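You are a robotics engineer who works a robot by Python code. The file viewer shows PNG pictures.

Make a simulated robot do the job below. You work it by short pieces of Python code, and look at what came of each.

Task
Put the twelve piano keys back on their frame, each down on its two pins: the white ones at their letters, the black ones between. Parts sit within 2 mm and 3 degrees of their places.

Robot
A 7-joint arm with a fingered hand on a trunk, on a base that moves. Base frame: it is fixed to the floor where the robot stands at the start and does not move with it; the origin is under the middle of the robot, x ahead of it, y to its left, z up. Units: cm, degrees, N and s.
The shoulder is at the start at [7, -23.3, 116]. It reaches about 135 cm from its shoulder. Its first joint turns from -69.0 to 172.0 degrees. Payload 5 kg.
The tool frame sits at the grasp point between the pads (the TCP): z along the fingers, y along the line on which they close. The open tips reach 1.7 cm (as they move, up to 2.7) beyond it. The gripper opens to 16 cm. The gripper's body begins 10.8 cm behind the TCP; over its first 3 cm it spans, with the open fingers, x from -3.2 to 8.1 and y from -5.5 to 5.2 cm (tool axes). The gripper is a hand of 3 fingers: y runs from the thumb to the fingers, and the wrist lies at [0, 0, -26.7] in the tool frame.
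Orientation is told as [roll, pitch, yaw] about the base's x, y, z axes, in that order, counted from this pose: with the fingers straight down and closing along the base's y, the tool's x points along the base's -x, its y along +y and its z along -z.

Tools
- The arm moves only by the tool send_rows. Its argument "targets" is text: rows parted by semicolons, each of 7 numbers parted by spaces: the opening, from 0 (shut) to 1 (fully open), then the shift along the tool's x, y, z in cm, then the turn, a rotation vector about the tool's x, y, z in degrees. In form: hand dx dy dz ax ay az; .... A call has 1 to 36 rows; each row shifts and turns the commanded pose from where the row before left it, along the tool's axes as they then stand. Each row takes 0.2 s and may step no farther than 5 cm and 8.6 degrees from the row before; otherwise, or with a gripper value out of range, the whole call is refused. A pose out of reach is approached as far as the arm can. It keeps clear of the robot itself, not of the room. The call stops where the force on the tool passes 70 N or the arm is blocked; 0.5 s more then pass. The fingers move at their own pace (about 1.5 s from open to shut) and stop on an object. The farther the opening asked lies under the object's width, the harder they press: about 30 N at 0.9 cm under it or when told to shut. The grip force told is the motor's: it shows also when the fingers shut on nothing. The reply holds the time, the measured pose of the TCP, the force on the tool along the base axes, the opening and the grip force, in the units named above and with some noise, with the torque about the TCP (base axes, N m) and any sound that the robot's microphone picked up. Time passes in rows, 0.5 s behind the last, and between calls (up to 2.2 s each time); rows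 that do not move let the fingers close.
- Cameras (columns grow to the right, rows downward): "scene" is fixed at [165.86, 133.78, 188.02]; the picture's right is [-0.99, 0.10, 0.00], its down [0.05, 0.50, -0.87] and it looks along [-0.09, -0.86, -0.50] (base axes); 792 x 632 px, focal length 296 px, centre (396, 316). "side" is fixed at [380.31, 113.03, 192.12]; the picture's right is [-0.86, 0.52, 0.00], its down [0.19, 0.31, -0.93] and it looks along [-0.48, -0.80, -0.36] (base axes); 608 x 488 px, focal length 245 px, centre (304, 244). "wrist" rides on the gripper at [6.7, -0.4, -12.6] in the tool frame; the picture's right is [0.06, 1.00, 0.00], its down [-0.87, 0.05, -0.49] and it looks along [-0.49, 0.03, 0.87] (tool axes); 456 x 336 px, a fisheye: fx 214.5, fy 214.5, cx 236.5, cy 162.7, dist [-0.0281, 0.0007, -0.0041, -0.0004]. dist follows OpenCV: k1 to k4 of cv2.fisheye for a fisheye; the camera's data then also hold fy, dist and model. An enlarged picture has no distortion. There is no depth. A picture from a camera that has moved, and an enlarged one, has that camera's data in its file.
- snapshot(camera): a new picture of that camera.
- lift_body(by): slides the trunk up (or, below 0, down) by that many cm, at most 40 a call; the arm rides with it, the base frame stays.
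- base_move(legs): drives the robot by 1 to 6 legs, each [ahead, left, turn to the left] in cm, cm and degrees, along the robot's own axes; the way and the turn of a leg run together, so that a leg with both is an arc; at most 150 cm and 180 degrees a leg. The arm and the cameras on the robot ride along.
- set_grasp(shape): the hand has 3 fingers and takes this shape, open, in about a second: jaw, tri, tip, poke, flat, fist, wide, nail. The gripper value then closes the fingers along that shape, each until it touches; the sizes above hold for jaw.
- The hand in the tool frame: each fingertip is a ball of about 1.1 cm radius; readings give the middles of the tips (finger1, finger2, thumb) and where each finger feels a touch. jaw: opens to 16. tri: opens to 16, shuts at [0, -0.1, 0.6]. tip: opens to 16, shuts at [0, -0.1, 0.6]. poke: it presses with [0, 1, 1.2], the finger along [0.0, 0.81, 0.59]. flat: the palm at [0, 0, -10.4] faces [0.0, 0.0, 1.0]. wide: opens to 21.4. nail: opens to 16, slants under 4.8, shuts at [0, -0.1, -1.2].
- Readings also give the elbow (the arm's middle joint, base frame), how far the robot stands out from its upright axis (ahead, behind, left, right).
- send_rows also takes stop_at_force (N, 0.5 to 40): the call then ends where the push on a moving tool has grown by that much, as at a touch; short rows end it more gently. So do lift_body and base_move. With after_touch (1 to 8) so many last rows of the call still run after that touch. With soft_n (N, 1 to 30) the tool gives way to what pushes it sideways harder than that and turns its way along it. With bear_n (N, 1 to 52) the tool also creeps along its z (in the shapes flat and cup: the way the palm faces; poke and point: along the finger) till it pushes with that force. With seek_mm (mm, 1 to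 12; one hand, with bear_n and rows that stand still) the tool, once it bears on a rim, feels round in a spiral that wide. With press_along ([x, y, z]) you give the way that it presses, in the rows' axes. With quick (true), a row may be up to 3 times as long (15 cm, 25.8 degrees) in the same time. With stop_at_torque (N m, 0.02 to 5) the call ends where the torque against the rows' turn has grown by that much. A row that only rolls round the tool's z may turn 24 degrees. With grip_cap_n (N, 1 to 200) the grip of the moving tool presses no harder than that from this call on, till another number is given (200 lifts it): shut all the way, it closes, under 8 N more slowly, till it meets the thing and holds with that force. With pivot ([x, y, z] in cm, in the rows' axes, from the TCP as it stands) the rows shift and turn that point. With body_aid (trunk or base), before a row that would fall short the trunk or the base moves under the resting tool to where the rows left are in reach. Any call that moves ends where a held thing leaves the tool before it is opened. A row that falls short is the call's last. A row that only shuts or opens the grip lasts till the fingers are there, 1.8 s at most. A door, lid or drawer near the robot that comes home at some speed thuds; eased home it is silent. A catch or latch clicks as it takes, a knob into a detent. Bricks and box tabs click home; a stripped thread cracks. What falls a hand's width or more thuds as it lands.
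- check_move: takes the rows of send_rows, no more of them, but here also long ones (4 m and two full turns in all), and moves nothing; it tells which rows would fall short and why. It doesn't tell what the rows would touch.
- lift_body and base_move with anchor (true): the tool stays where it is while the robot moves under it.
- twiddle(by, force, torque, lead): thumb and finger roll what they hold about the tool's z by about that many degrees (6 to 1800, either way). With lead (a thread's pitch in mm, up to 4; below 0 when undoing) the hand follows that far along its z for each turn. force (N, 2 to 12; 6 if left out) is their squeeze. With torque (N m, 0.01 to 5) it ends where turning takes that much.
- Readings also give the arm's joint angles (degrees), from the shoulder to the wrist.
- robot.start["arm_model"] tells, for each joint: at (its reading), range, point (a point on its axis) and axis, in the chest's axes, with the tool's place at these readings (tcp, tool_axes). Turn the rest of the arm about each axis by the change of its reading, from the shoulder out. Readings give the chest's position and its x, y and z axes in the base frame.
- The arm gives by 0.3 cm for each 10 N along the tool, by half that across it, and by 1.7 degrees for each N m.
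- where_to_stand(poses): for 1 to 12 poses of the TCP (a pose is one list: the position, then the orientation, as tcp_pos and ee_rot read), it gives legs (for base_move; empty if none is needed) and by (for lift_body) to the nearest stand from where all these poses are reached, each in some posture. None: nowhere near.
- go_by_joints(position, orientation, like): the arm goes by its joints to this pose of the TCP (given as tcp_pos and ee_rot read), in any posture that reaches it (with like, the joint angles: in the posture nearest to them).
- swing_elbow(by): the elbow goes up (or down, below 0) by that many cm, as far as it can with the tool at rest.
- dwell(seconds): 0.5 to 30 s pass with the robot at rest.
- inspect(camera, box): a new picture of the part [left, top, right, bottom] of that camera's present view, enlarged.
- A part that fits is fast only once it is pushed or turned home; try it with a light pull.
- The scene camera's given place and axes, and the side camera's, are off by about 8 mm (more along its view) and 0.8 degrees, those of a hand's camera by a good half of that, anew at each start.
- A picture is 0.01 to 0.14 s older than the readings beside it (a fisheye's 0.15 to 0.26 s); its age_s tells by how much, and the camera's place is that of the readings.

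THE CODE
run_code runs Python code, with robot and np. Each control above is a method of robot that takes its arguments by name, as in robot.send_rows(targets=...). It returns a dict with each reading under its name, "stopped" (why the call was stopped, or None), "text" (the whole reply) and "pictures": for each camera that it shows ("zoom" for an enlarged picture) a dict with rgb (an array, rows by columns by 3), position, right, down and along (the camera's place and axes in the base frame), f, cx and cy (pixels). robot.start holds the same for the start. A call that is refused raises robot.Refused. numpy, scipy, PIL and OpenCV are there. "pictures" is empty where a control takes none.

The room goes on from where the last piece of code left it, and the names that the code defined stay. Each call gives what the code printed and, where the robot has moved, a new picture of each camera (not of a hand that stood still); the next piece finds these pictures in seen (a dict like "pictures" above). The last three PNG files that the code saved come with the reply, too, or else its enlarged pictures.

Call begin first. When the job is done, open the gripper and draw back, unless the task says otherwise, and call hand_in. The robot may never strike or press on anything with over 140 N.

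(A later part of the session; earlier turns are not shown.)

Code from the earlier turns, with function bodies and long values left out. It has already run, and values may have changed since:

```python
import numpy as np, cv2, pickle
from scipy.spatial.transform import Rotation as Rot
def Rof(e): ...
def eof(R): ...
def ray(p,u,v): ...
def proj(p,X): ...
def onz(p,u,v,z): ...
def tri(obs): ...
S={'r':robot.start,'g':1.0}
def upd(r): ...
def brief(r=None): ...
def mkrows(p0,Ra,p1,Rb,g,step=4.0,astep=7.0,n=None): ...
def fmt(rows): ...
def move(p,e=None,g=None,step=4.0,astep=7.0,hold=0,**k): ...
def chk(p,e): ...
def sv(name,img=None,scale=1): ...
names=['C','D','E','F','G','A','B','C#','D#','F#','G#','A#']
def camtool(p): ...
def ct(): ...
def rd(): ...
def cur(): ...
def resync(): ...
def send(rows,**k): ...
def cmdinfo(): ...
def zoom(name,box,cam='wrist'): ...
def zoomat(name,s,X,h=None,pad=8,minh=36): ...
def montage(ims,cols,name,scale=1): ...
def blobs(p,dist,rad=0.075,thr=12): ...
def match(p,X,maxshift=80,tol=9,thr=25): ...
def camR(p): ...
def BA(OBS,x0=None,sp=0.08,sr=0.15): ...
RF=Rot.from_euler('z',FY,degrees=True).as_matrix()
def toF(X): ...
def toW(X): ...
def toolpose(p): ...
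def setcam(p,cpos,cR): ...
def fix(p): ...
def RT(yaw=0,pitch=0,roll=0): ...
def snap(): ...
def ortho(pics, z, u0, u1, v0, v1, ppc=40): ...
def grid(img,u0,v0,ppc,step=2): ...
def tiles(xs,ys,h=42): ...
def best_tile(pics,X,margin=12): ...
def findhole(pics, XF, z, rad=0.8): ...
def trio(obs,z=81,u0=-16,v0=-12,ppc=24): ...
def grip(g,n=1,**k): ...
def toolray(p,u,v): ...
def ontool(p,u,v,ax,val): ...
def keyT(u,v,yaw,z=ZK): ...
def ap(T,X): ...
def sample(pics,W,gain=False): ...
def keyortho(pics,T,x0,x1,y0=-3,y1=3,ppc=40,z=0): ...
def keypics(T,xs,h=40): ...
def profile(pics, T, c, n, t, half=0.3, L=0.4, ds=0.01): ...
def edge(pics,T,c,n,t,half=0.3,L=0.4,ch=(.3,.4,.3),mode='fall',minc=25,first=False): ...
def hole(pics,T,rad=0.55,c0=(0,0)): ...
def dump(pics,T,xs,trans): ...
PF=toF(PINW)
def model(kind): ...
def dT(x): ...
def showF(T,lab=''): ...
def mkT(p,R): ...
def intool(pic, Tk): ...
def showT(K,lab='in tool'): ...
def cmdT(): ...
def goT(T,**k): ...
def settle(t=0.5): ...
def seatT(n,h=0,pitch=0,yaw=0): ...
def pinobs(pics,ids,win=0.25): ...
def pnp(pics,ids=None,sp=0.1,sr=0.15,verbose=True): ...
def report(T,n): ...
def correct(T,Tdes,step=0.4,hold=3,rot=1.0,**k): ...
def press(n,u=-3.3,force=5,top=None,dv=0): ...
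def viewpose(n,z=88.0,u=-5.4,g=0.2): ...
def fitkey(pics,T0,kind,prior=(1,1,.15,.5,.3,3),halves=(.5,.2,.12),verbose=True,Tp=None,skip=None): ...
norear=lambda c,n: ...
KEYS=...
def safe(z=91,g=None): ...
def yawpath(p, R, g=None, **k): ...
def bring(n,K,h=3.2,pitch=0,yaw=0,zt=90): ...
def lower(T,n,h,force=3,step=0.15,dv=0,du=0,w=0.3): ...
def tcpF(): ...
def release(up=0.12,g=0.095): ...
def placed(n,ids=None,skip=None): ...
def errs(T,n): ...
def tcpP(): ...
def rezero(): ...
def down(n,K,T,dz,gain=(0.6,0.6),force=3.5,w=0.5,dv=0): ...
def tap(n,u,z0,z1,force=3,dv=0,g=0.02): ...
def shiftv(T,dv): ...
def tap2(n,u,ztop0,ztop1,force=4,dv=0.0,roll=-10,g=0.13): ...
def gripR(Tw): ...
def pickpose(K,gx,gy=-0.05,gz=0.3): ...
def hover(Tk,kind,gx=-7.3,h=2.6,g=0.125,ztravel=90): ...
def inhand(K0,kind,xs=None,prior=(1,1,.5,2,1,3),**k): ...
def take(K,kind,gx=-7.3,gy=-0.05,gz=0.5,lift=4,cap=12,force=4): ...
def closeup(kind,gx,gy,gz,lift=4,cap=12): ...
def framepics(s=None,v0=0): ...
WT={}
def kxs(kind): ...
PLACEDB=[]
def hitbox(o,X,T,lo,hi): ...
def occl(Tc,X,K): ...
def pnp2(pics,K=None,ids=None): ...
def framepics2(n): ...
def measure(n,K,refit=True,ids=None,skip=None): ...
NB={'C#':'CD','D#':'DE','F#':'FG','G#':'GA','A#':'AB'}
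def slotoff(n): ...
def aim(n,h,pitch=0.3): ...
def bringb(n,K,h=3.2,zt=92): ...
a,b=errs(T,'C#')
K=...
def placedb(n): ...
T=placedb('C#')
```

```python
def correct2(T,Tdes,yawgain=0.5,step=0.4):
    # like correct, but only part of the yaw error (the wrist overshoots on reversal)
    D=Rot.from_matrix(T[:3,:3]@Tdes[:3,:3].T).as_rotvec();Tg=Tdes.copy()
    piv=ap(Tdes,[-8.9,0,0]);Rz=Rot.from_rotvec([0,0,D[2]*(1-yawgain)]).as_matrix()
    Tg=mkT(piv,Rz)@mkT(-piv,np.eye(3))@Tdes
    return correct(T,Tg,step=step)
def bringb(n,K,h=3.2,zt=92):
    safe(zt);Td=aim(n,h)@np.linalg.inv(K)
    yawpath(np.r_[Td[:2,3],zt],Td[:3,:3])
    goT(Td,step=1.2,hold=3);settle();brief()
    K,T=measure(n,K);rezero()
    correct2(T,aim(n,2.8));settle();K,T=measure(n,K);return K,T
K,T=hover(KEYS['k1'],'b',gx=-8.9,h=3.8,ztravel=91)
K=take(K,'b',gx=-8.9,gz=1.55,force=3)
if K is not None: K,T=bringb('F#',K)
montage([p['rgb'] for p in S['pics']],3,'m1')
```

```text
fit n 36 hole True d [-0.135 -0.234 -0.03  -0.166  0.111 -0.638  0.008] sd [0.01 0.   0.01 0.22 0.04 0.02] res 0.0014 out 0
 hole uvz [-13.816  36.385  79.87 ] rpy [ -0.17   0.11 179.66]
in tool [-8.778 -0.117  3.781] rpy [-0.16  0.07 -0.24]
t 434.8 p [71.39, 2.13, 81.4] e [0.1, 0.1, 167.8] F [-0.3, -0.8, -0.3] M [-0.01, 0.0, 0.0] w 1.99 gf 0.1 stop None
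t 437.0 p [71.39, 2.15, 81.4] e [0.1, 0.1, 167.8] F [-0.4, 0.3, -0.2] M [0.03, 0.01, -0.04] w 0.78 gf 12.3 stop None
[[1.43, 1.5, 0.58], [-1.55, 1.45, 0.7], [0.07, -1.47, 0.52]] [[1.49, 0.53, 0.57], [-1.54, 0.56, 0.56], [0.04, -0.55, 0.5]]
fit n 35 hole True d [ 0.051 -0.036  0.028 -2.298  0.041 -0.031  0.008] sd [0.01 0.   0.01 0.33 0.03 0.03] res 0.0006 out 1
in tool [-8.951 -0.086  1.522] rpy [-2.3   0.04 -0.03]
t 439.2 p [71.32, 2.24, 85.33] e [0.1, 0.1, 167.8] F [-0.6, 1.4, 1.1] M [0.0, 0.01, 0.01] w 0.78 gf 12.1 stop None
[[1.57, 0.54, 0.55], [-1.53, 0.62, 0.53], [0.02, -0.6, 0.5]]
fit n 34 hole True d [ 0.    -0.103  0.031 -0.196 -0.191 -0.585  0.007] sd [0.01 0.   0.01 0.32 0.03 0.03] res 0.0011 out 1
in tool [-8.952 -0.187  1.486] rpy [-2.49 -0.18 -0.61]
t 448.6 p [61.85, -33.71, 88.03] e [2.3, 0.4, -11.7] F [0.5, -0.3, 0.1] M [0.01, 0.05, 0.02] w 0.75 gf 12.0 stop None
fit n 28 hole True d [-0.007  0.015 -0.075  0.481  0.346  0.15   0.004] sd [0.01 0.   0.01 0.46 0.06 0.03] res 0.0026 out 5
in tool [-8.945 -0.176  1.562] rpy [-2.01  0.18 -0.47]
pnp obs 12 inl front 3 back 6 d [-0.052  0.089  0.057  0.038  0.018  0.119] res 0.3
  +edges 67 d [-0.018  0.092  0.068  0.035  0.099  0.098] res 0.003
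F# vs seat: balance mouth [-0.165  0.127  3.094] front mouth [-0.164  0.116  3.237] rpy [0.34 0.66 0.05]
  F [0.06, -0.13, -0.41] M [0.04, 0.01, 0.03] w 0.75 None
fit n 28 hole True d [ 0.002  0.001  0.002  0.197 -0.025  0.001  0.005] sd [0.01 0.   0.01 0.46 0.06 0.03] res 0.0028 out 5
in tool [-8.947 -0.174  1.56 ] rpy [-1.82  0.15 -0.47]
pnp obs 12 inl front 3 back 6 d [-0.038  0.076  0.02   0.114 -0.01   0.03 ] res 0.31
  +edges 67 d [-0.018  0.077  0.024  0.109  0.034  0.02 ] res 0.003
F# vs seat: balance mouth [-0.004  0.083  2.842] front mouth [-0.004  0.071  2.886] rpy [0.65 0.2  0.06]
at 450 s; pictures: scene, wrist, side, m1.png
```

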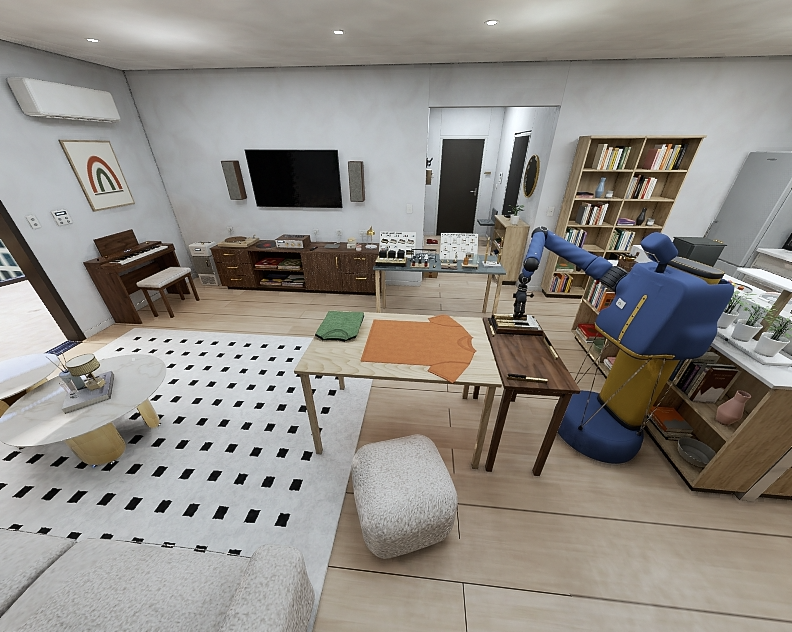

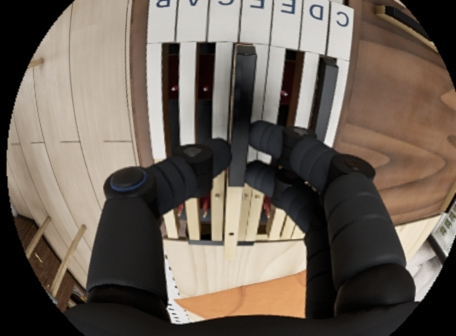

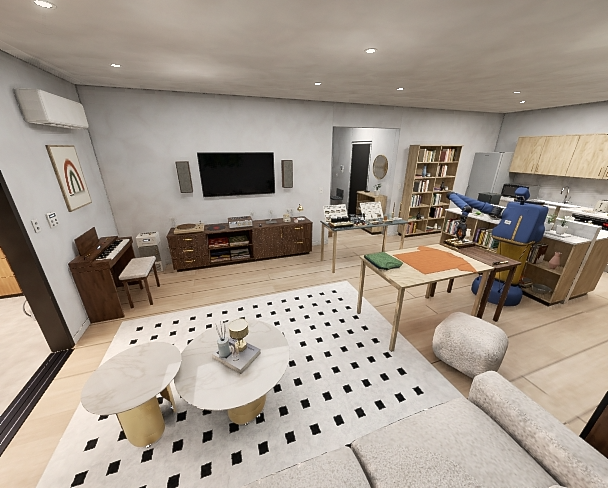

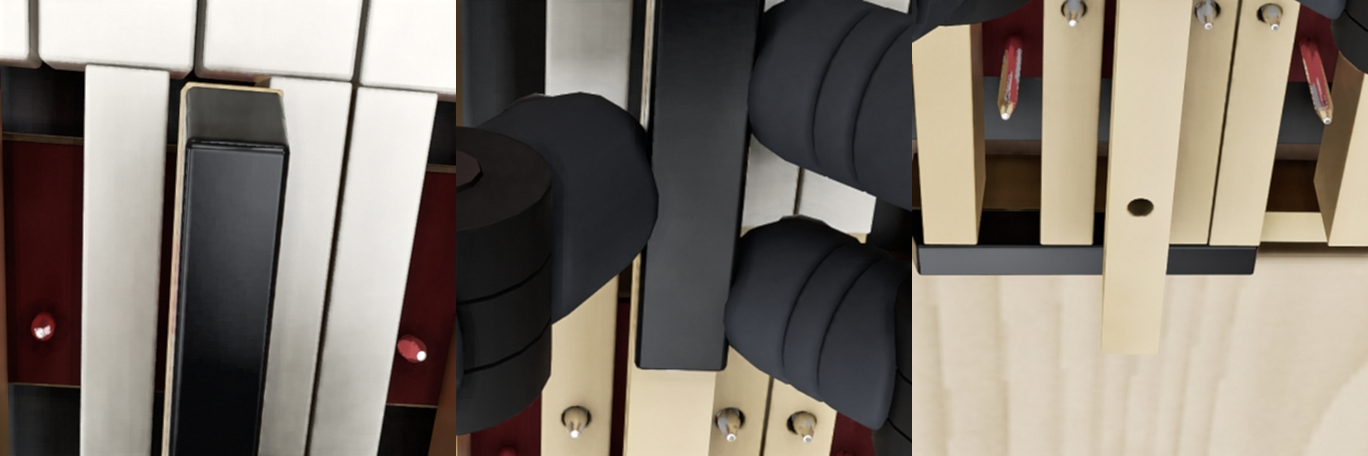

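```python
def insertb(n,K,T,zend=85.95):
    dv=0.5*slotoff(n).mean()
    for i in range(3):
        a,b=errs(T,n)
        if max(abs(a[1]-dv),abs(b[1]-dv))<0.06 and abs(a[0])<0.08: break
        K,T=down(n,K,T,0,gain=(0.7,0.7),dv=dv)
    K,T=down(n,K,T,errs(T,n)[0][2]-1.8,w=0.5,dv=dv)
    a,b=errs(T,n)
    if a[2]<2.0 and b[2]<2.1 and abs(b[1])<0.13:
        K,T=down(n,K,T,tcpP()[2,3]-zend,w=0.7)
    return K,T
K,T=insertb('F#',K,T)
montage([p['rgb'] for p in S['pics']],3,'m0')
a,b=errs(T,'F#')
if abs(b[1])<0.1 and a[2]<1.3 and b[2]<1.3:
    release(up=0,g=0.09);PLACEDB.append('F#');T=placedb('F#')
    montage([p['rgb'] for p in S['pics']],3,'m1')
```

```text
down: None F [0.52, 0.03, -0.39]
fit n 24 hole True d [-0.001  0.032 -0.017 -0.255  0.101  0.159  0.002] sd [0.01 0.   0.01 0.45 0.06 0.03] res 0.0013 out 0
in tool [-8.946 -0.143  1.578] rpy [-2.07  0.26 -0.31]
pnp obs 10 inl front 3 back 6 d [-0.064  0.069  0.03   0.051  0.009  0.004] res 0.27
  +edges 68 d [-0.029  0.067  0.049  0.068  0.105 -0.019] res 0.003
F# vs seat: balance mouth [0.007 0.016 2.854] front mouth [ 0.007 -0.029  2.929] rpy [0.36 0.34 0.2 ]
  tcp z 87.90
  down: stopped in row 9:  F [-1.5, 0.53, 0.06]
fit n 28 hole True d [-0.016  0.021  0.056 -0.062 -0.271  0.1    0.004] sd [0.01 0.   0.01 0.43 0.06 0.03] res 0.0024 out 0
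in tool [-8.93  -0.119  1.523] rpy [-2.13 -0.01 -0.2 ]
pnp obs 14 inl front 3 back 7 d [-0.053  0.054  0.033  0.082 -0.005  0.029] res 0.35
  +edges 64 d [-0.031  0.06   0.037  0.073  0.043  0.005] res 0.004
F# vs seat: balance mouth [-0.009  0.023  2.049] front mouth [-0.009 -0.047  2.063] rpy [0.31 0.06 0.32]
  tcp z 87.04
at 455 s; pictures: scene, wrist, side, m0.png
```

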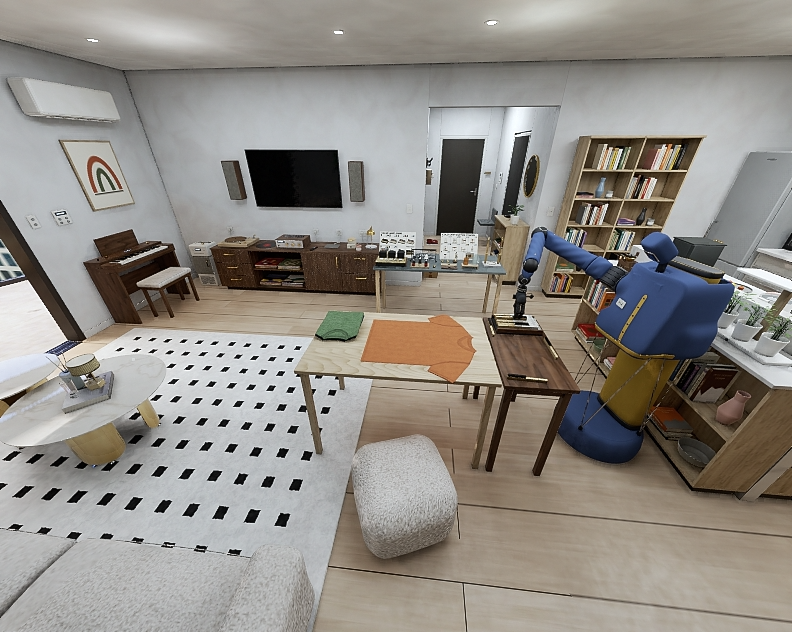

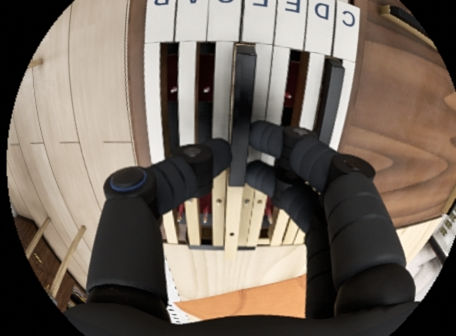

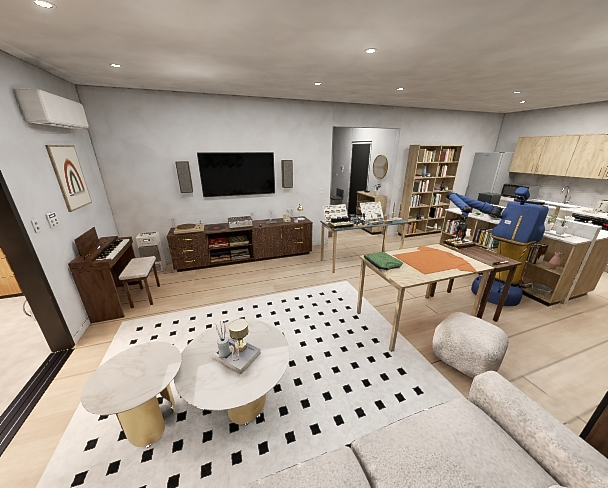

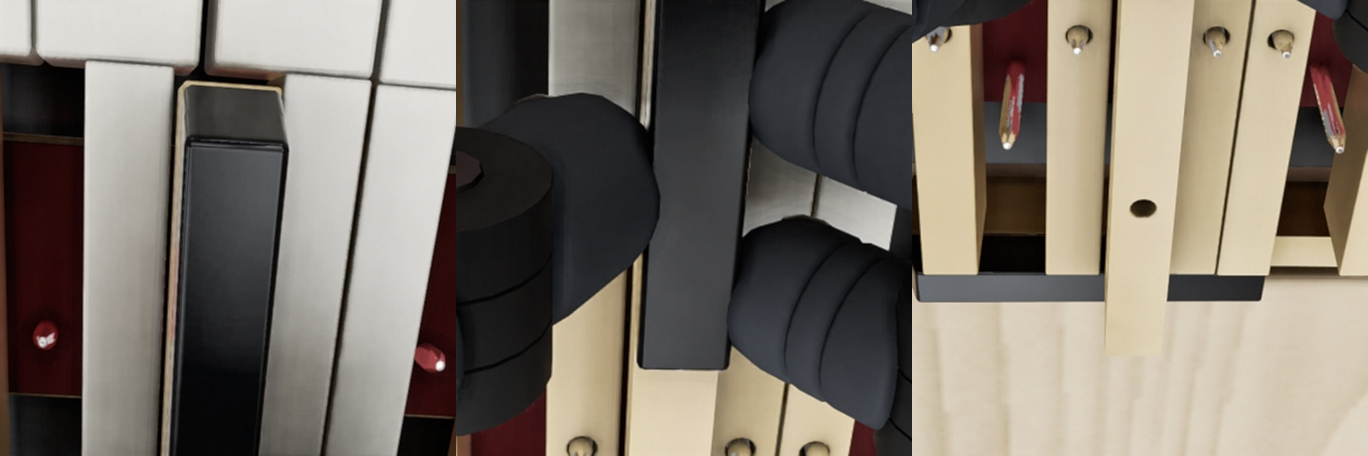

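```python
def down(n,K,T,dz,gain=(0.6,0.6),force=4,w=0.5,dv=0,du=-0.06):
    a,b=errs(T,n);e=(1-w)*a+w*b;d=RF@np.array([(du-e[0])*gain[0],(dv-e[1])*gain[1],0])
    p0,R=cur();rows=mkrows(p0,R,p0+d+[0,0,-0.01],R,S['g'],n=1)
    if dz>0: rows+=mkrows(p0,R,p0+[0,0,-dz],R,S['g'],step=0.15)
    rows+=[[S['g'],0,0,0,0,0,0]]*2
    r=send(rows,stop_at_force=force);st=r['stopped'];r=settle(0.7);print('  down:',st and st[:18],'F',r['mean force'])
    K,T=measure(n,K);print('  tcp z %.2f'%tcpP()[2,3]);return K,T
K,T=down('F#',K,T,0.4,gain=(1,0.8),dv=0.01)
a,b=errs(T,'F#')
if a[2]<1.85 and b[2]<1.9: K,T=down('F#',K,T,tcpP()[2,3]-85.92,w=0.7)
montage([p['rgb'] for p in S['pics']],3,'m0')
a,b=errs(T,'F#')
if abs(b[1])<0.1 and a[2]<1.3 and b[2]<1.3:
    release(up=0,g=0.09);PLACEDB.append('F#');T=placedb('F#')
    montage([p['rgb'] for p in S['pics']],3,'m1')
```

```text
down: None F [0.08, 0.12, -0.58]
fit n 30 hole True d [ 0.013  0.009 -0.057 -0.089  0.305  0.065  0.005] sd [0.01 0.   0.01 0.47 0.06 0.03] res 0.0027 out 0
in tool [-8.943 -0.112  1.58 ] rpy [-2.22  0.3  -0.15]
pnp obs 14 inl front 3 back 7 d [-0.026  0.059  0.066  0.066 -0.034 -0.018] res 0.52
  +edges 60 d [-0.021  0.059  0.067  0.07  -0.023 -0.024] res 0.002
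F# vs seat: balance mouth [-0.014 -0.03   1.626] front mouth [-0.013 -0.113  1.694] rpy [0.23 0.31 0.38]
  tcp z 86.66
  down: None F [0.23, 0.04, -0.38]
fit n 32 hole True d [ 0.005 -0.067  0.05  -0.31  -0.301 -0.369  0.007] sd [0.01 0.   0.01 0.48 0.06 0.04] res 0.0028 out 3
in tool [-8.948 -0.177  1.527] rpy [-2.53 -0.02 -0.51]
pnp obs 16 inl front 3 back 5 d [-0.036  0.117  0.081  0.081 -0.056  0.013] res 0.87
  +edges 57 d [-0.014  0.114  0.104  0.116  0.026 -0.009] res 0.003
F# vs seat: balance mouth [-0.013  0.045  0.954] front mouth [-0.013  0.053  0.957] rpy [-0.05  0.02 -0.04]
  tcp z 85.94
t 460.8 p [62.12, -33.81, 85.86] e [2.4, 0.0, -11.6] F [-0.4, 0.3, -0.4] M [0.0, 0.0, 0.02] w 1.35 gf 0.1 stop None
pnp obs 18 inl front 3 back 6 d [ 0.021  0.095  0.077  0.062 -0.083 -0.045] res 0.26
  +edges 98 d [ 0.063  0.085  0.117  0.11   0.044 -0.063] res 0.003
fit n 33 hole False d [-0.094  0.035  0.049  0.147  0.164 -0.028  0.01 ] sd [0.01 0.   0.01 0.34 0.05 0.03] res 0.0009 out 0
F# vs seat: balance mouth [-0.1    0.04   0.049] front mouth [-0.1    0.046  0.084] rpy [ 0.15  0.16 -0.03]
at 463 s; pictures: scene, wrist, side, m0.png, m1.png
```

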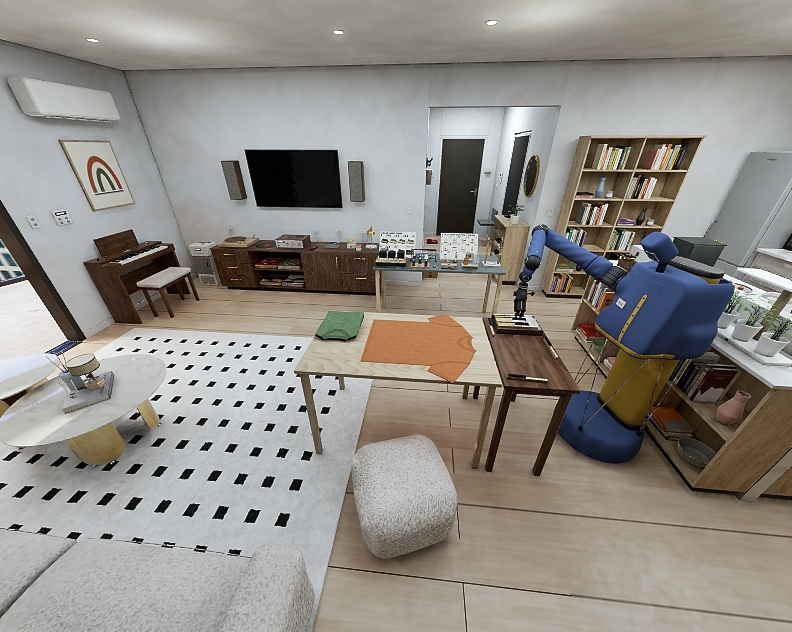

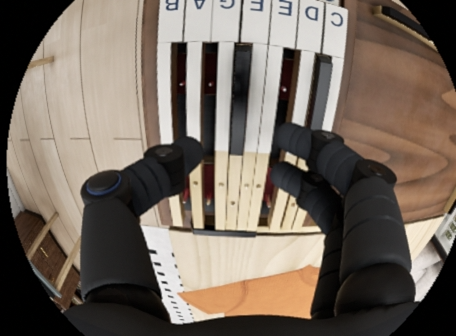

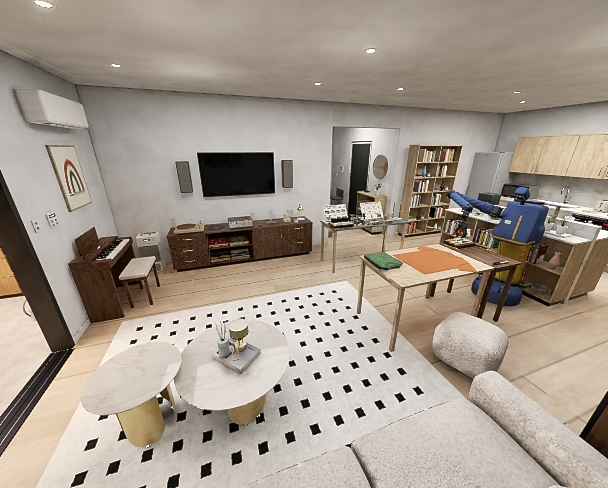

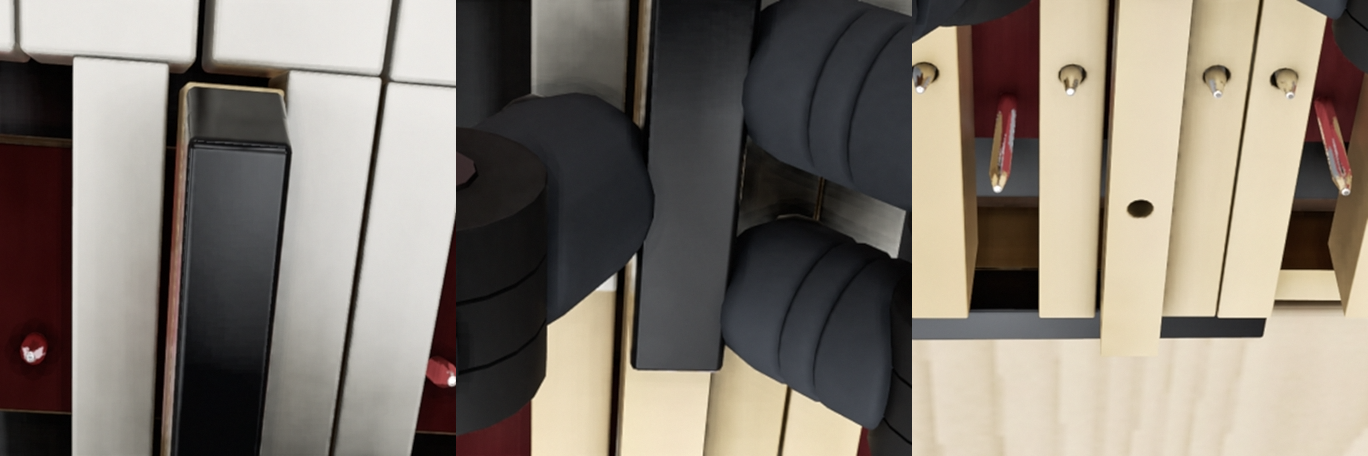

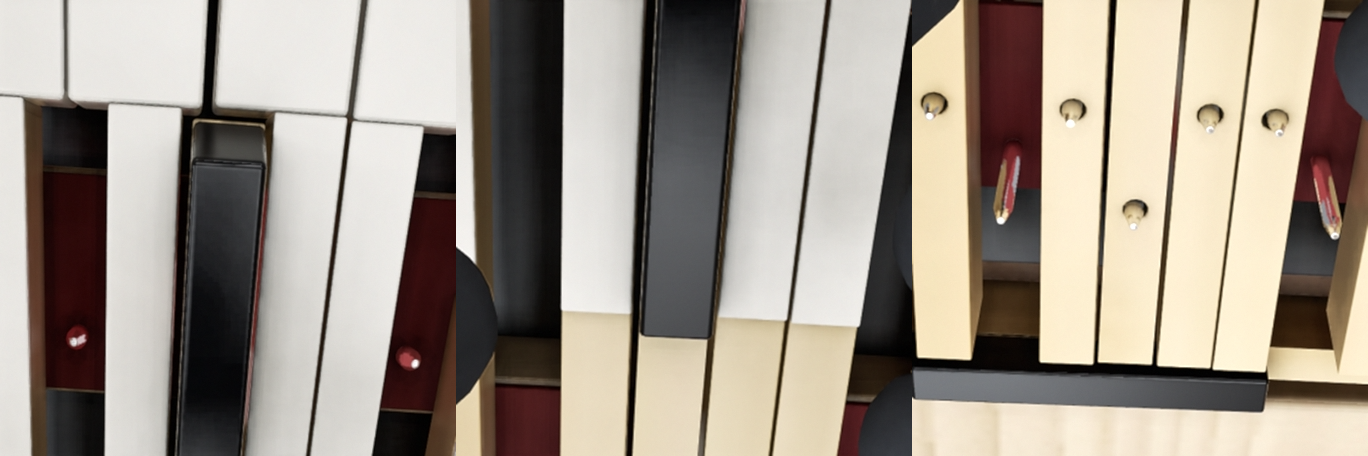

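```python
def aim(n,h,pitch=0.3):
    T=shiftv(seatT(n,h,pitch=pitch),0.6*slotoff(n).mean());T[:3,3]+=RF@[-0.06,0,0];return T
def insertb(n,K,T,zend=85.92):
    dv=0.5*slotoff(n).mean()
    for i in range(3):
        a,b=errs(T,n)
        if max(abs(a[1]-dv),abs(b[1]-dv))<0.06 and abs(a[0]+0.06)<0.07: break
        K,T=down(n,K,T,0,gain=(0.7,0.7),dv=dv)
    K,T=down(n,K,T,errs(T,n)[0][2]-1.75,w=0.5,dv=dv)
    a,b=errs(T,n)
    if a[2]<1.95 and b[2]<2.05 and abs(b[1])<0.15:
        K,T=down(n,K,T,tcpP()[2,3]-zend,w=0.7)
    return K,T
K,T=hover(KEYS['k5'],'b',gx=-8.9,h=3.8,ztravel=91)
K=take(K,'b',gx=-8.9,gz=1.55,force=3)
if K is not None: K,T=bringb('A#',K)
montage([p['rgb'] for p in S['pics']],3,'m1')
```

```text
fit n 36 hole True d [-0.034 -0.201  0.054 -0.103  0.128 -1.409  0.007] sd [0.01 0.   0.01 0.22 0.04 0.02] res 0.0019 out 0
 hole uvz [-4.908 56.749 79.954] rpy [ -0.1    0.13 176.29]
in tool [-8.964 -0.236  3.505] rpy [-0.48  0.12 -1.4 ]
t 474.9 p [84.27, 19.69, 81.53] e [0.3, 0.0, 164.1] F [0.3, 0.8, 0.3] M [0.03, 0.0, -0.01] w 1.98 gf 0.0 stop None
t 476.9 p [84.28, 19.69, 81.53] e [0.3, -0.1, 164.1] F [0.3, 0.2, 0.2] M [-0.04, -0.02, 0.01] w 0.74 gf 12.2 stop None
[[1.49, 1.34, 0.74], [-1.53, 1.39, 0.6], [-0.04, -1.49, 0.44]] [[1.52, 0.63, 0.6], [-1.48, 0.56, 0.56], [-0.02, -0.63, 0.48]]
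fit n 35 hole True d [ 0.086  0.058 -0.06  -1.644  0.154  0.736  0.008] sd [0.01 0.   0.01 0.32 0.03 0.02] res 0.0015 out 0
in tool [-8.986  0.008  1.61 ] rpy [-1.64  0.16  0.73]
t 479.1 p [84.09, 19.64, 85.45] e [0.3, 0.0, 164.1] F [-0.5, -0.4, -1.1] M [-0.01, -0.02, 0.02] w 0.75 gf 12.4 stop None
[[1.51, 0.6, 0.64], [-1.54, 0.57, 0.57], [-0.04, -0.57, 0.5]]
fit n 36 hole True d [ 0.001 -0.026  0.045 -0.16  -0.161 -0.201  0.005] sd [0.01 0.   0.01 0.29 0.03 0.02] res 0.0021 out 0
in tool [-8.988 -0.016  1.564] rpy [-1.8  -0.    0.54]
t 489.0 p [60.72, -39.01, 88.27] e [1.3, 0.4, -12.6] F [-0.9, -0.3, 0.7] M [0.01, 0.02, 0.0] w 0.75 gf 11.8 stop None
fit n 32 hole True d [-0.005  0.036 -0.007 -0.497 -0.017  0.344  0.006] sd [0.01 0.   0.01 0.41 0.06 0.03] res 0.0021 out 4
in tool [-8.983  0.019  1.572] rpy [-2.3  -0.01  0.88]
pnp obs 8 inl front 1 back 3 d [-0.079  0.006 -0.013  0.014  0.024  0.015] res 0.93
  +edges 23 d [-0.074  0.018  0.006  0.023  0.061 -0.039] res 0.004
A# vs seat: balance mouth [-0.28  -0.023  3.246] front mouth [-0.279 -0.091  3.317] rpy [-1.    0.33  0.31]
  F [0.18, -0.04, -0.63] M [-0.02, -0.02, -0.02] w 0.75 None
fit n 32 hole True d [ 0.002 -0.004 -0.009 -0.144  0.036 -0.006  0.005] sd [0.01 0.   0.01 0.42 0.06 0.03] res 0.0028 out 5
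in tool [-8.985  0.014  1.581] rpy [-2.44  0.03  0.87]
pnp obs 4 inl front 1 back 3 d [ 0.016  0.036 -0.002  0.033 -0.038  0.056] res 0.18
  +edges 24 d [0.029 0.044 0.016 0.05  0.014 0.007] res 0.003
A# vs seat: balance mouth [0.098 0.025 2.787] front mouth [0.098 0.057 2.805] rpy [-0.01  0.08 -0.15]
at 491 s; pictures: scene, wrist, side, m1.png
```

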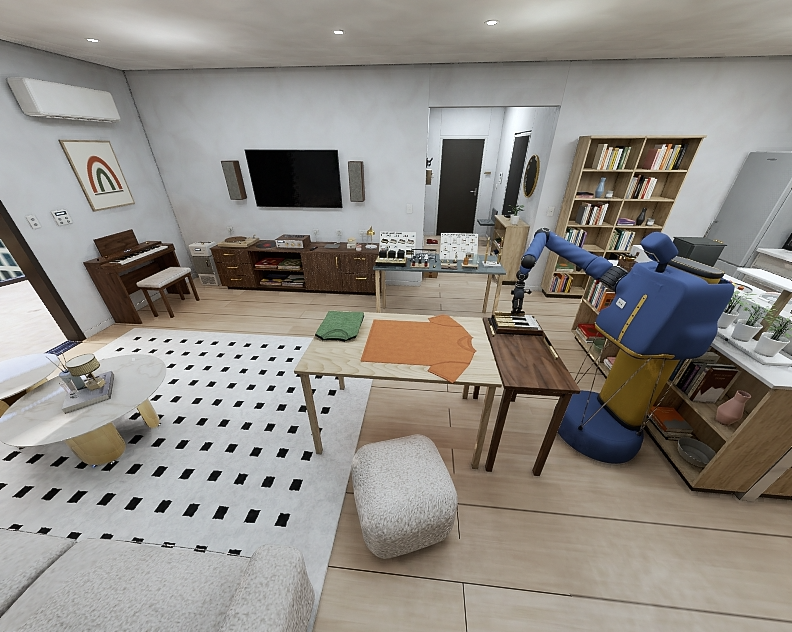

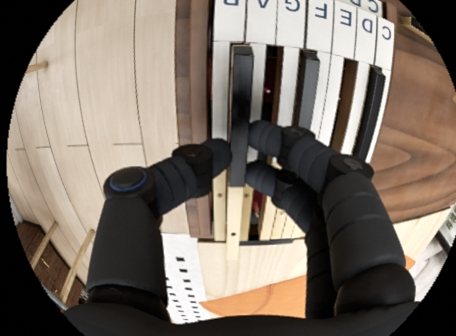

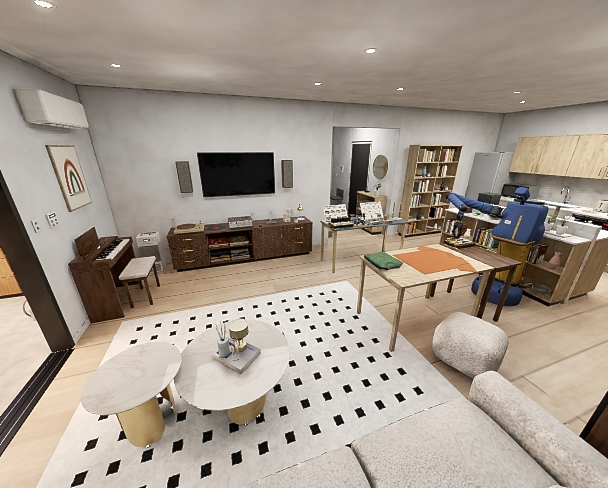

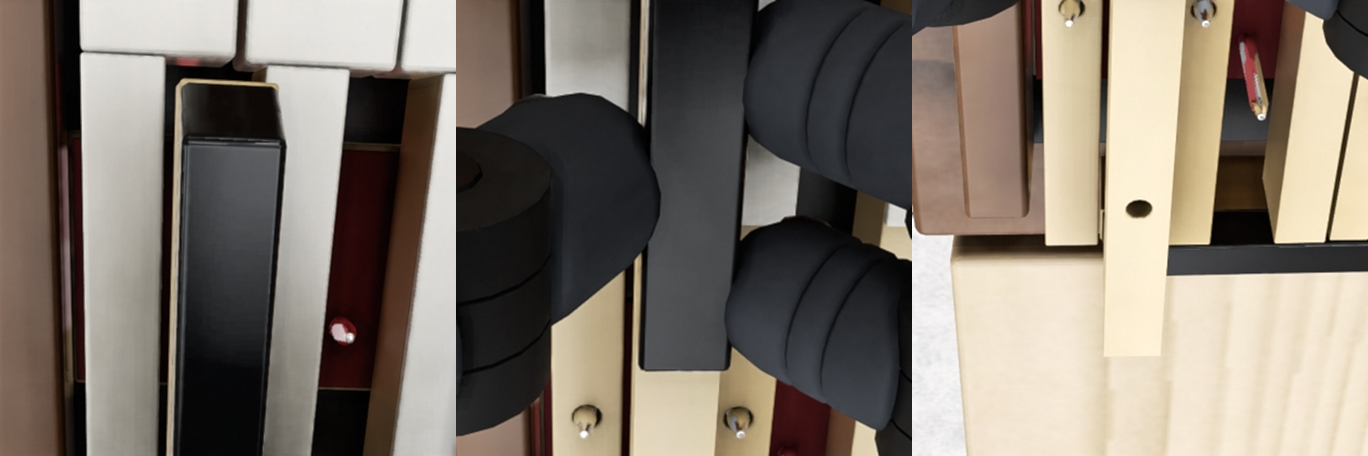

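```python
K,T=insertb('A#',K,T,zend=85.95)
montage([p['rgb'] for p in S['pics']],3,'m0')
a,b=errs(T,'A#')
if abs(b[1])<0.1 and a[2]<1.3 and b[2]<1.3:
    release(up=0,g=0.09);PLACEDB.append('A#');T=placedb('A#')
    montage([p['rgb'] for p in S['pics']],3,'m1')
```

```text
down: None F [0.17, 0.18, -0.45]
fit n 32 hole True d [ 0.     0.001 -0.    -0.088  0.001  0.005  0.005] sd [0.01 0.   0.01 0.42 0.06 0.03] res 0.0029 out 6
in tool [-8.985  0.015  1.581] rpy [-2.53  0.03  0.88]
pnp obs 4 inl front 1 back 3 d [ 0.059  0.008  0.026  0.014 -0.054 -0.006] res 0.22
  +edges 24 d [ 0.063  0.019  0.047  0.021 -0.011 -0.051] res 0.001
A# vs seat: balance mouth [0.005 0.02  2.815] front mouth [0.005 0.055 2.832] rpy [-0.05  0.08 -0.16]
  tcp z 87.86
  down: None F [0.1, -0.03, -0.49]
fit n 32 hole True d [-0.021  0.071 -0.183  0.142  1.156  0.644  0.011] sd [0.01 0.   0.01 0.42 0.06 0.03] res 0.0030 out 0
in tool [-8.964  0.077  1.767] rpy [-2.38  1.21  1.47]
pnp obs 4 inl front 1 back 3 d [ 0.109  0.025  0.018  0.019 -0.078  0.06 ] res 0.32
  +edges 24 d [ 0.111  0.05   0.021  0.035 -0.074 -0.034] res 0.004
A# vs seat: balance mouth [-0.038  0.019  1.558] front mouth [-0.035 -0.078  1.817] rpy [0.1  1.19 0.45]
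  tcp z 86.78
  down: None F [0.61, -0.25, -0.32]
fit n 32 hole True d [ 0.015 -0.049  0.108  0.102 -0.663 -0.327  0.009] sd [0.01 0.   0.01 0.41 0.06 0.02] res 0.0013 out 0
in tool [-8.982  0.033  1.658] rpy [-2.29  0.54  1.17]
pnp obs 7 inl front 1 back 3 d [-0.008  0.026  0.035  0.025 -0.028  0.039] res 0.75
  +edges 22 d [-0.007  0.061  0.052  0.048 -0.002 -0.096] res 0.004
A# vs seat: balance mouth [-0.112  0.025  0.861] front mouth [-0.111  0.001  0.984] rpy [0.14 0.56 0.11]
  tcp z 85.98
t 499.2 p [60.91, -39.01, 85.99] e [2.4, 0.1, -13.1] F [-0.2, 0.0, 0.3] M [0.0, -0.03, 0.01] w 1.34 gf 0.1 stop None
pnp obs 11 inl front 1 back 4 d [-0.02   0.005  0.028  0.027 -0.001 -0.007] res 0.67
  +edges 52 d [ 0.01   0.02   0.043  0.029  0.062 -0.059] res 0.006
fit n 33 hole False d [-0.098  0.011  0.055 -0.021  0.086  0.088  0.01 ] sd [0.01 0.   0.01 0.34 0.05 0.03] res 0.0014 out 0
A# vs seat: balance mouth [-0.101  0.01   0.055] front mouth [-0.101 -0.009  0.074] rpy [-0.02  0.09  0.09]
at 502 s; pictures: scene, wrist, side, m0.png, m1.png
```

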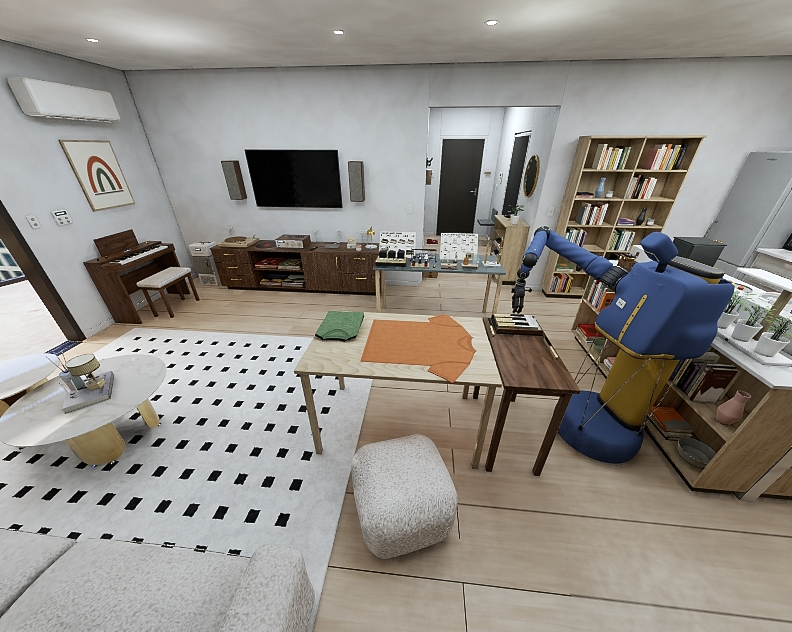

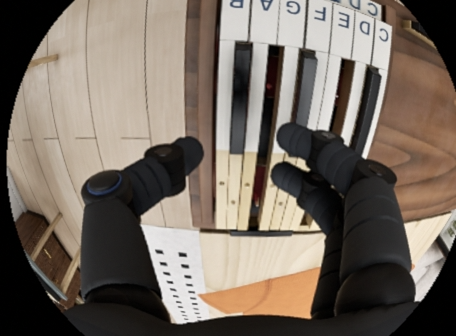

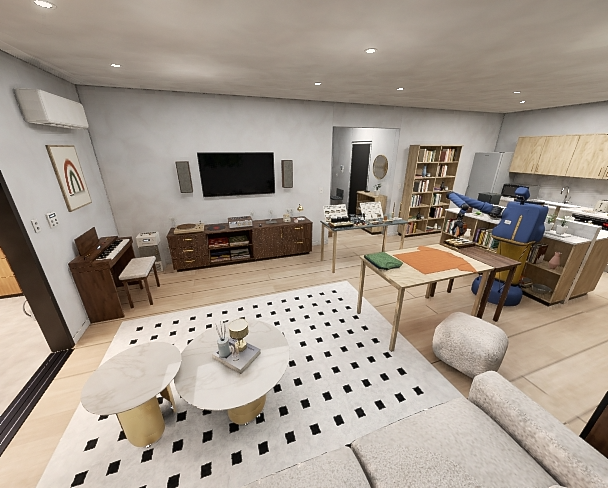

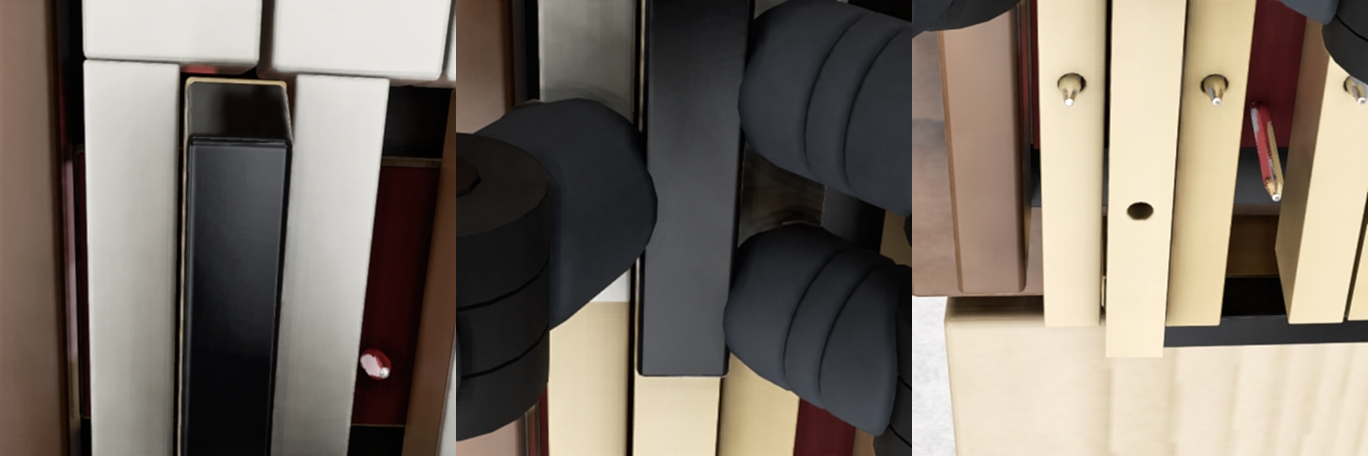

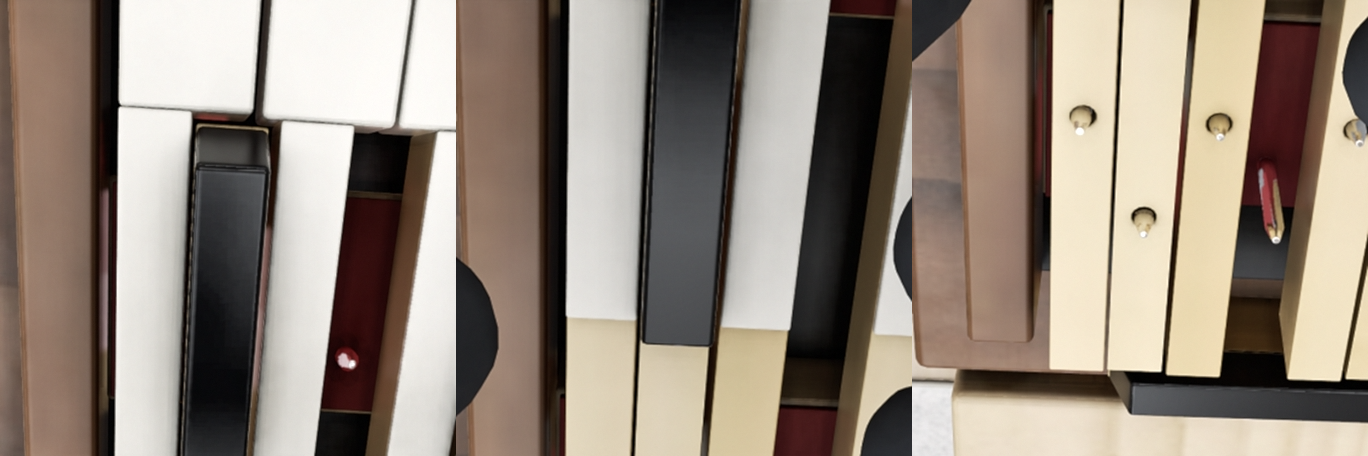

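```python
K,T=hover(KEYS['k3'],'b',gx=-8.9,h=3.8,ztravel=91)
K=take(K,'b',gx=-8.9,gz=1.55,force=3)
if K is not None: K,T=bringb('G#',K)
montage([p['rgb'] for p in S['pics']],3,'m1')
```

```text
fit n 36 hole True d [ 0.097 -0.009 -0.009  0.043 -0.028  0.922  0.01 ] sd [0.01 0.   0.01 0.22 0.04 0.02] res 0.0016 out 0
 hole uvz [-22.19   31.147  79.891] rpy [ 0.04 -0.03 90.52]
in tool [-8.99   0.196  3.657] rpy [ 0.12 -0.27  1.05]
t 510.4 p [51.57, -7.93, 81.37] e [0.0, 0.2, 78.3] F [-0.4, -0.3, 0.9] M [-0.02, 0.0, 0.0] w 2.02 gf 0.0 stop None
t 512.4 p [51.57, -7.93, 81.37] e [0.0, 0.2, 78.3] F [-0.6, -0.8, -0.6] M [0.0, 0.0, 0.0] w 0.83 gf 12.0 stop None
[[1.54, 1.41, 0.65], [-1.52, 1.37, 0.6], [0.01, -1.44, 0.38]] [[1.5, 0.61, 0.61], [-1.45, 0.59, 0.57], [-0.01, -0.62, 0.46]]
fit n 35 hole True d [ 0.077 -0.007  0.041 -0.749 -0.065  0.223  0.013] sd [0.01 0.   0.01 0.32 0.03 0.02] res 0.0021 out 0
in tool [-8.977 -0.057  1.509] rpy [-0.75 -0.06  0.22]
t 514.8 p [51.49, -8.03, 85.43] e [0.0, 0.2, 78.3] F [0.1, 0.4, 0.5] M [0.02, 0.0, 0.0] w 0.84 gf 11.3 stop None
[[1.46, 0.61, 0.65], [-1.47, 0.63, 0.55], [0.01, -0.65, 0.43]]
fit n 36 hole True d [-0.004 -0.028 -0.021 -1.325  0.235 -0.161  0.012] sd [0.01 0.   0.01 0.3  0.03 0.03] res 0.0017 out 7
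in tool [-8.974 -0.085  1.529] rpy [-2.07  0.17  0.06]
t 521.4 p [61.54, -36.53, 88.0] e [1.6, 0.2, -12.3] F [-0.2, -0.8, -0.2] M [-0.02, 0.05, -0.02] w 0.84 gf 11.7 stop None
fit n 28 hole True d [ 0.008 -0.009 -0.002 -0.233  0.015 -0.116  0.004] sd [0.01 0.   0.01 0.43 0.06 0.03] res 0.0027 out 0
in tool [-8.982 -0.094  1.531] rpy [-2.31  0.18 -0.06]
pnp obs 5 inl front 1 back 4 d [ 0.028 -0.019  0.049  0.011 -0.075  0.047] res 0.19
  +edges 42 d [ 0.029 -0.017  0.051  0.034 -0.074  0.015] res 0.005
G# vs seat: balance mouth [ 0.1   -0.131  3.154] front mouth [ 0.1   -0.082  3.218] rpy [-0.59  0.29 -0.22]
  F [0.0, 0.09, -0.6] M [-0.02, 0.01, -0.01] w 0.84 None
fit n 27 hole True d [-0.001 -0.007 -0.005  0.092  0.052 -0.02   0.004] sd [0.01 0.   0.01 0.43 0.06 0.03] res 0.0029 out 0
in tool [-8.981 -0.101  1.536] rpy [-2.21  0.23 -0.08]
pnp obs 6 inl front 1 back 4 d [-0.076  0.054  0.014  0.017  0.013  0.09 ] res 0.23
  +edges 41 d [-0.087  0.063  0.012  0.046 -0.029  0.034] res 0.005
G# vs seat: balance mouth [-0.115 -0.005  2.762] front mouth [-0.115  0.047  2.877] rpy [ 0.07  0.53 -0.24]
at 523 s; pictures: scene, wrist, side, m1.png
```

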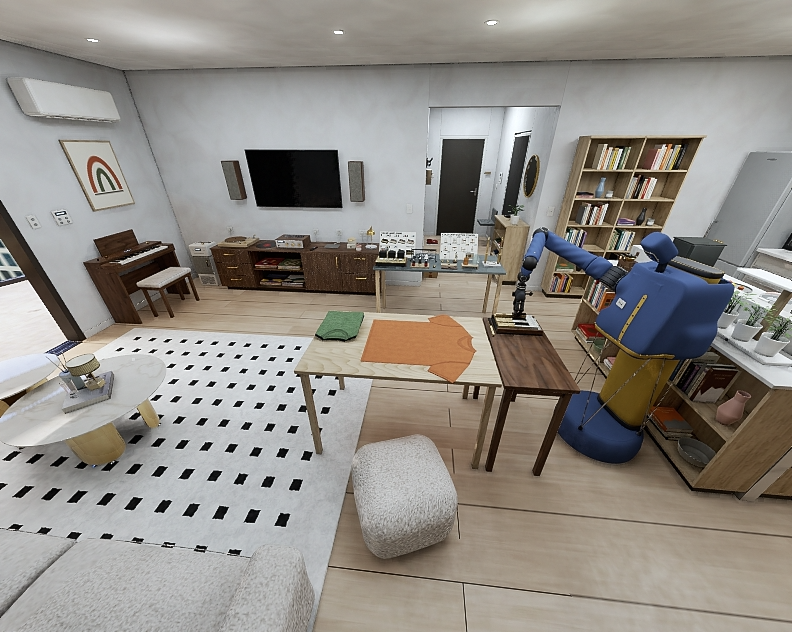

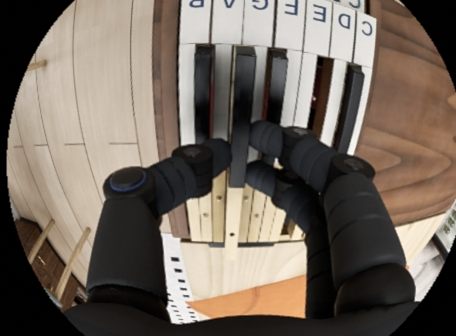

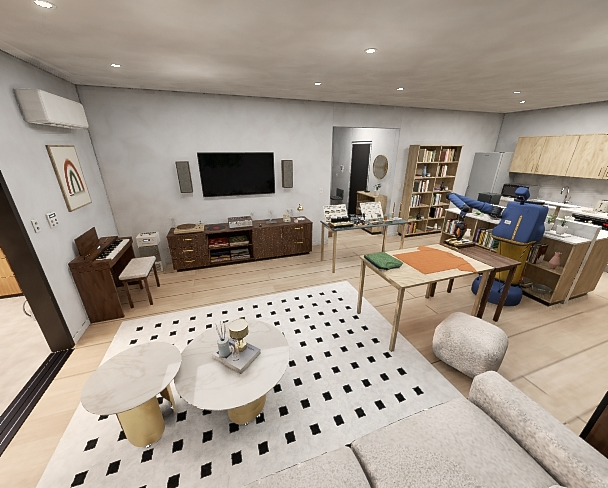

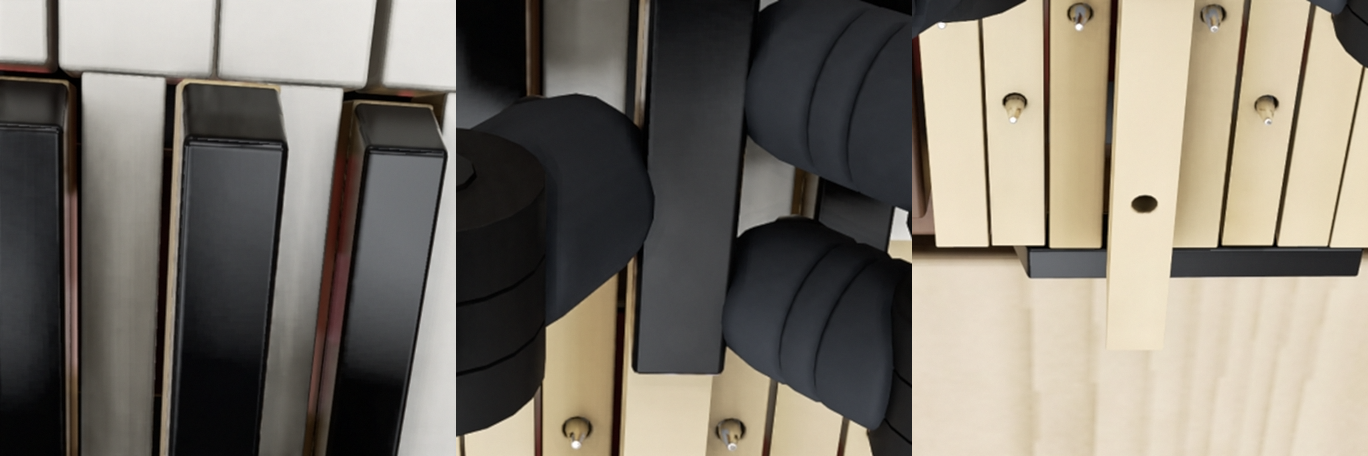

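```python
K,T=insertb('G#',K,T,zend=86.5)
montage([p['rgb'] for p in S['pics']],3,'m0')
a,b=errs(T,'G#')
if abs(b[1])<0.09 and a[2]<1.72 and b[2]<1.85:
    release(up=0.05,g=0.09);PLACEDB.append('G#');T=placedb('G#')
    montage([p['rgb'] for p in S['pics']],3,'m1')
```

```text
down: None F [-0.31, 0.32, -0.36]
fit n 31 hole True d [ 0.006 -0.032  0.076  0.579 -0.428 -0.134  0.01 ] sd [0.01 0.   0.01 0.44 0.06 0.03] res 0.0034 out 5
in tool [-8.987 -0.13   1.459] rpy [-1.64 -0.2  -0.2 ]
pnp obs 5 inl front 1 back 4 d [-0.028  0.028  0.043  0.002 -0.025  0.078] res 0.16
  +edges 39 d [-0.038  0.041  0.041  0.002 -0.056  0.03 ] res 0.005
G# vs seat: balance mouth [-0.05  -0.056  1.849] front mouth [-0.05   0.016  1.86 ] rpy [ 0.62  0.05 -0.33]
  tcp z 86.80
  down: None F [0.21, 0.11, -0.09]
fit n 30 hole True d [ 0.005 -0.025  0.064  0.349 -0.389 -0.149  0.012] sd [0.01 0.   0.01 0.44 0.06 0.03] res 0.0041 out 1
in tool [-8.991 -0.153  1.394] rpy [-1.29 -0.6  -0.34]
pnp obs 7 inl front 1 back 3 d [ 0.007  0.027  0.068  0.024 -0.053  0.027] res 0.29
  +edges 39 d [ 0.005  0.029  0.07   0.063 -0.065 -0.014] res 0.006
G# vs seat: balance mouth [-0.036 -0.052  1.621] front mouth [-0.036  0.063  1.557] rpy [ 0.99 -0.3  -0.52]
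  tcp z 86.51
t 529.5 p [61.42, -36.47, 86.57] e [2.2, 0.3, -12.3] F [-0.1, 0.3, 0.7] M [-0.03, -0.01, 0.0] w 1.36 gf 0.0 stop None
pnp obs 11 inl front 1 back 7 d [ 0.03   0.031  0.048  0.078 -0.109  0.077] res 0.36
  +edges 65 d [ 0.048  0.042  0.06   0.07  -0.068  0.057] res 0.006
fit n 31 hole False d [-0.065 -0.027  0.057 -0.243  0.013 -0.075  0.011] sd [0.01 0.   0.01 0.36 0.05 0.03] res 0.0018 out 0
G# vs seat: balance mouth [-0.066 -0.036  0.057] front mouth [-0.066 -0.019  0.06 ] rpy [-0.24  0.01 -0.08]
at 532 s; pictures: scene, wrist, side, m0.png, m1.png
```

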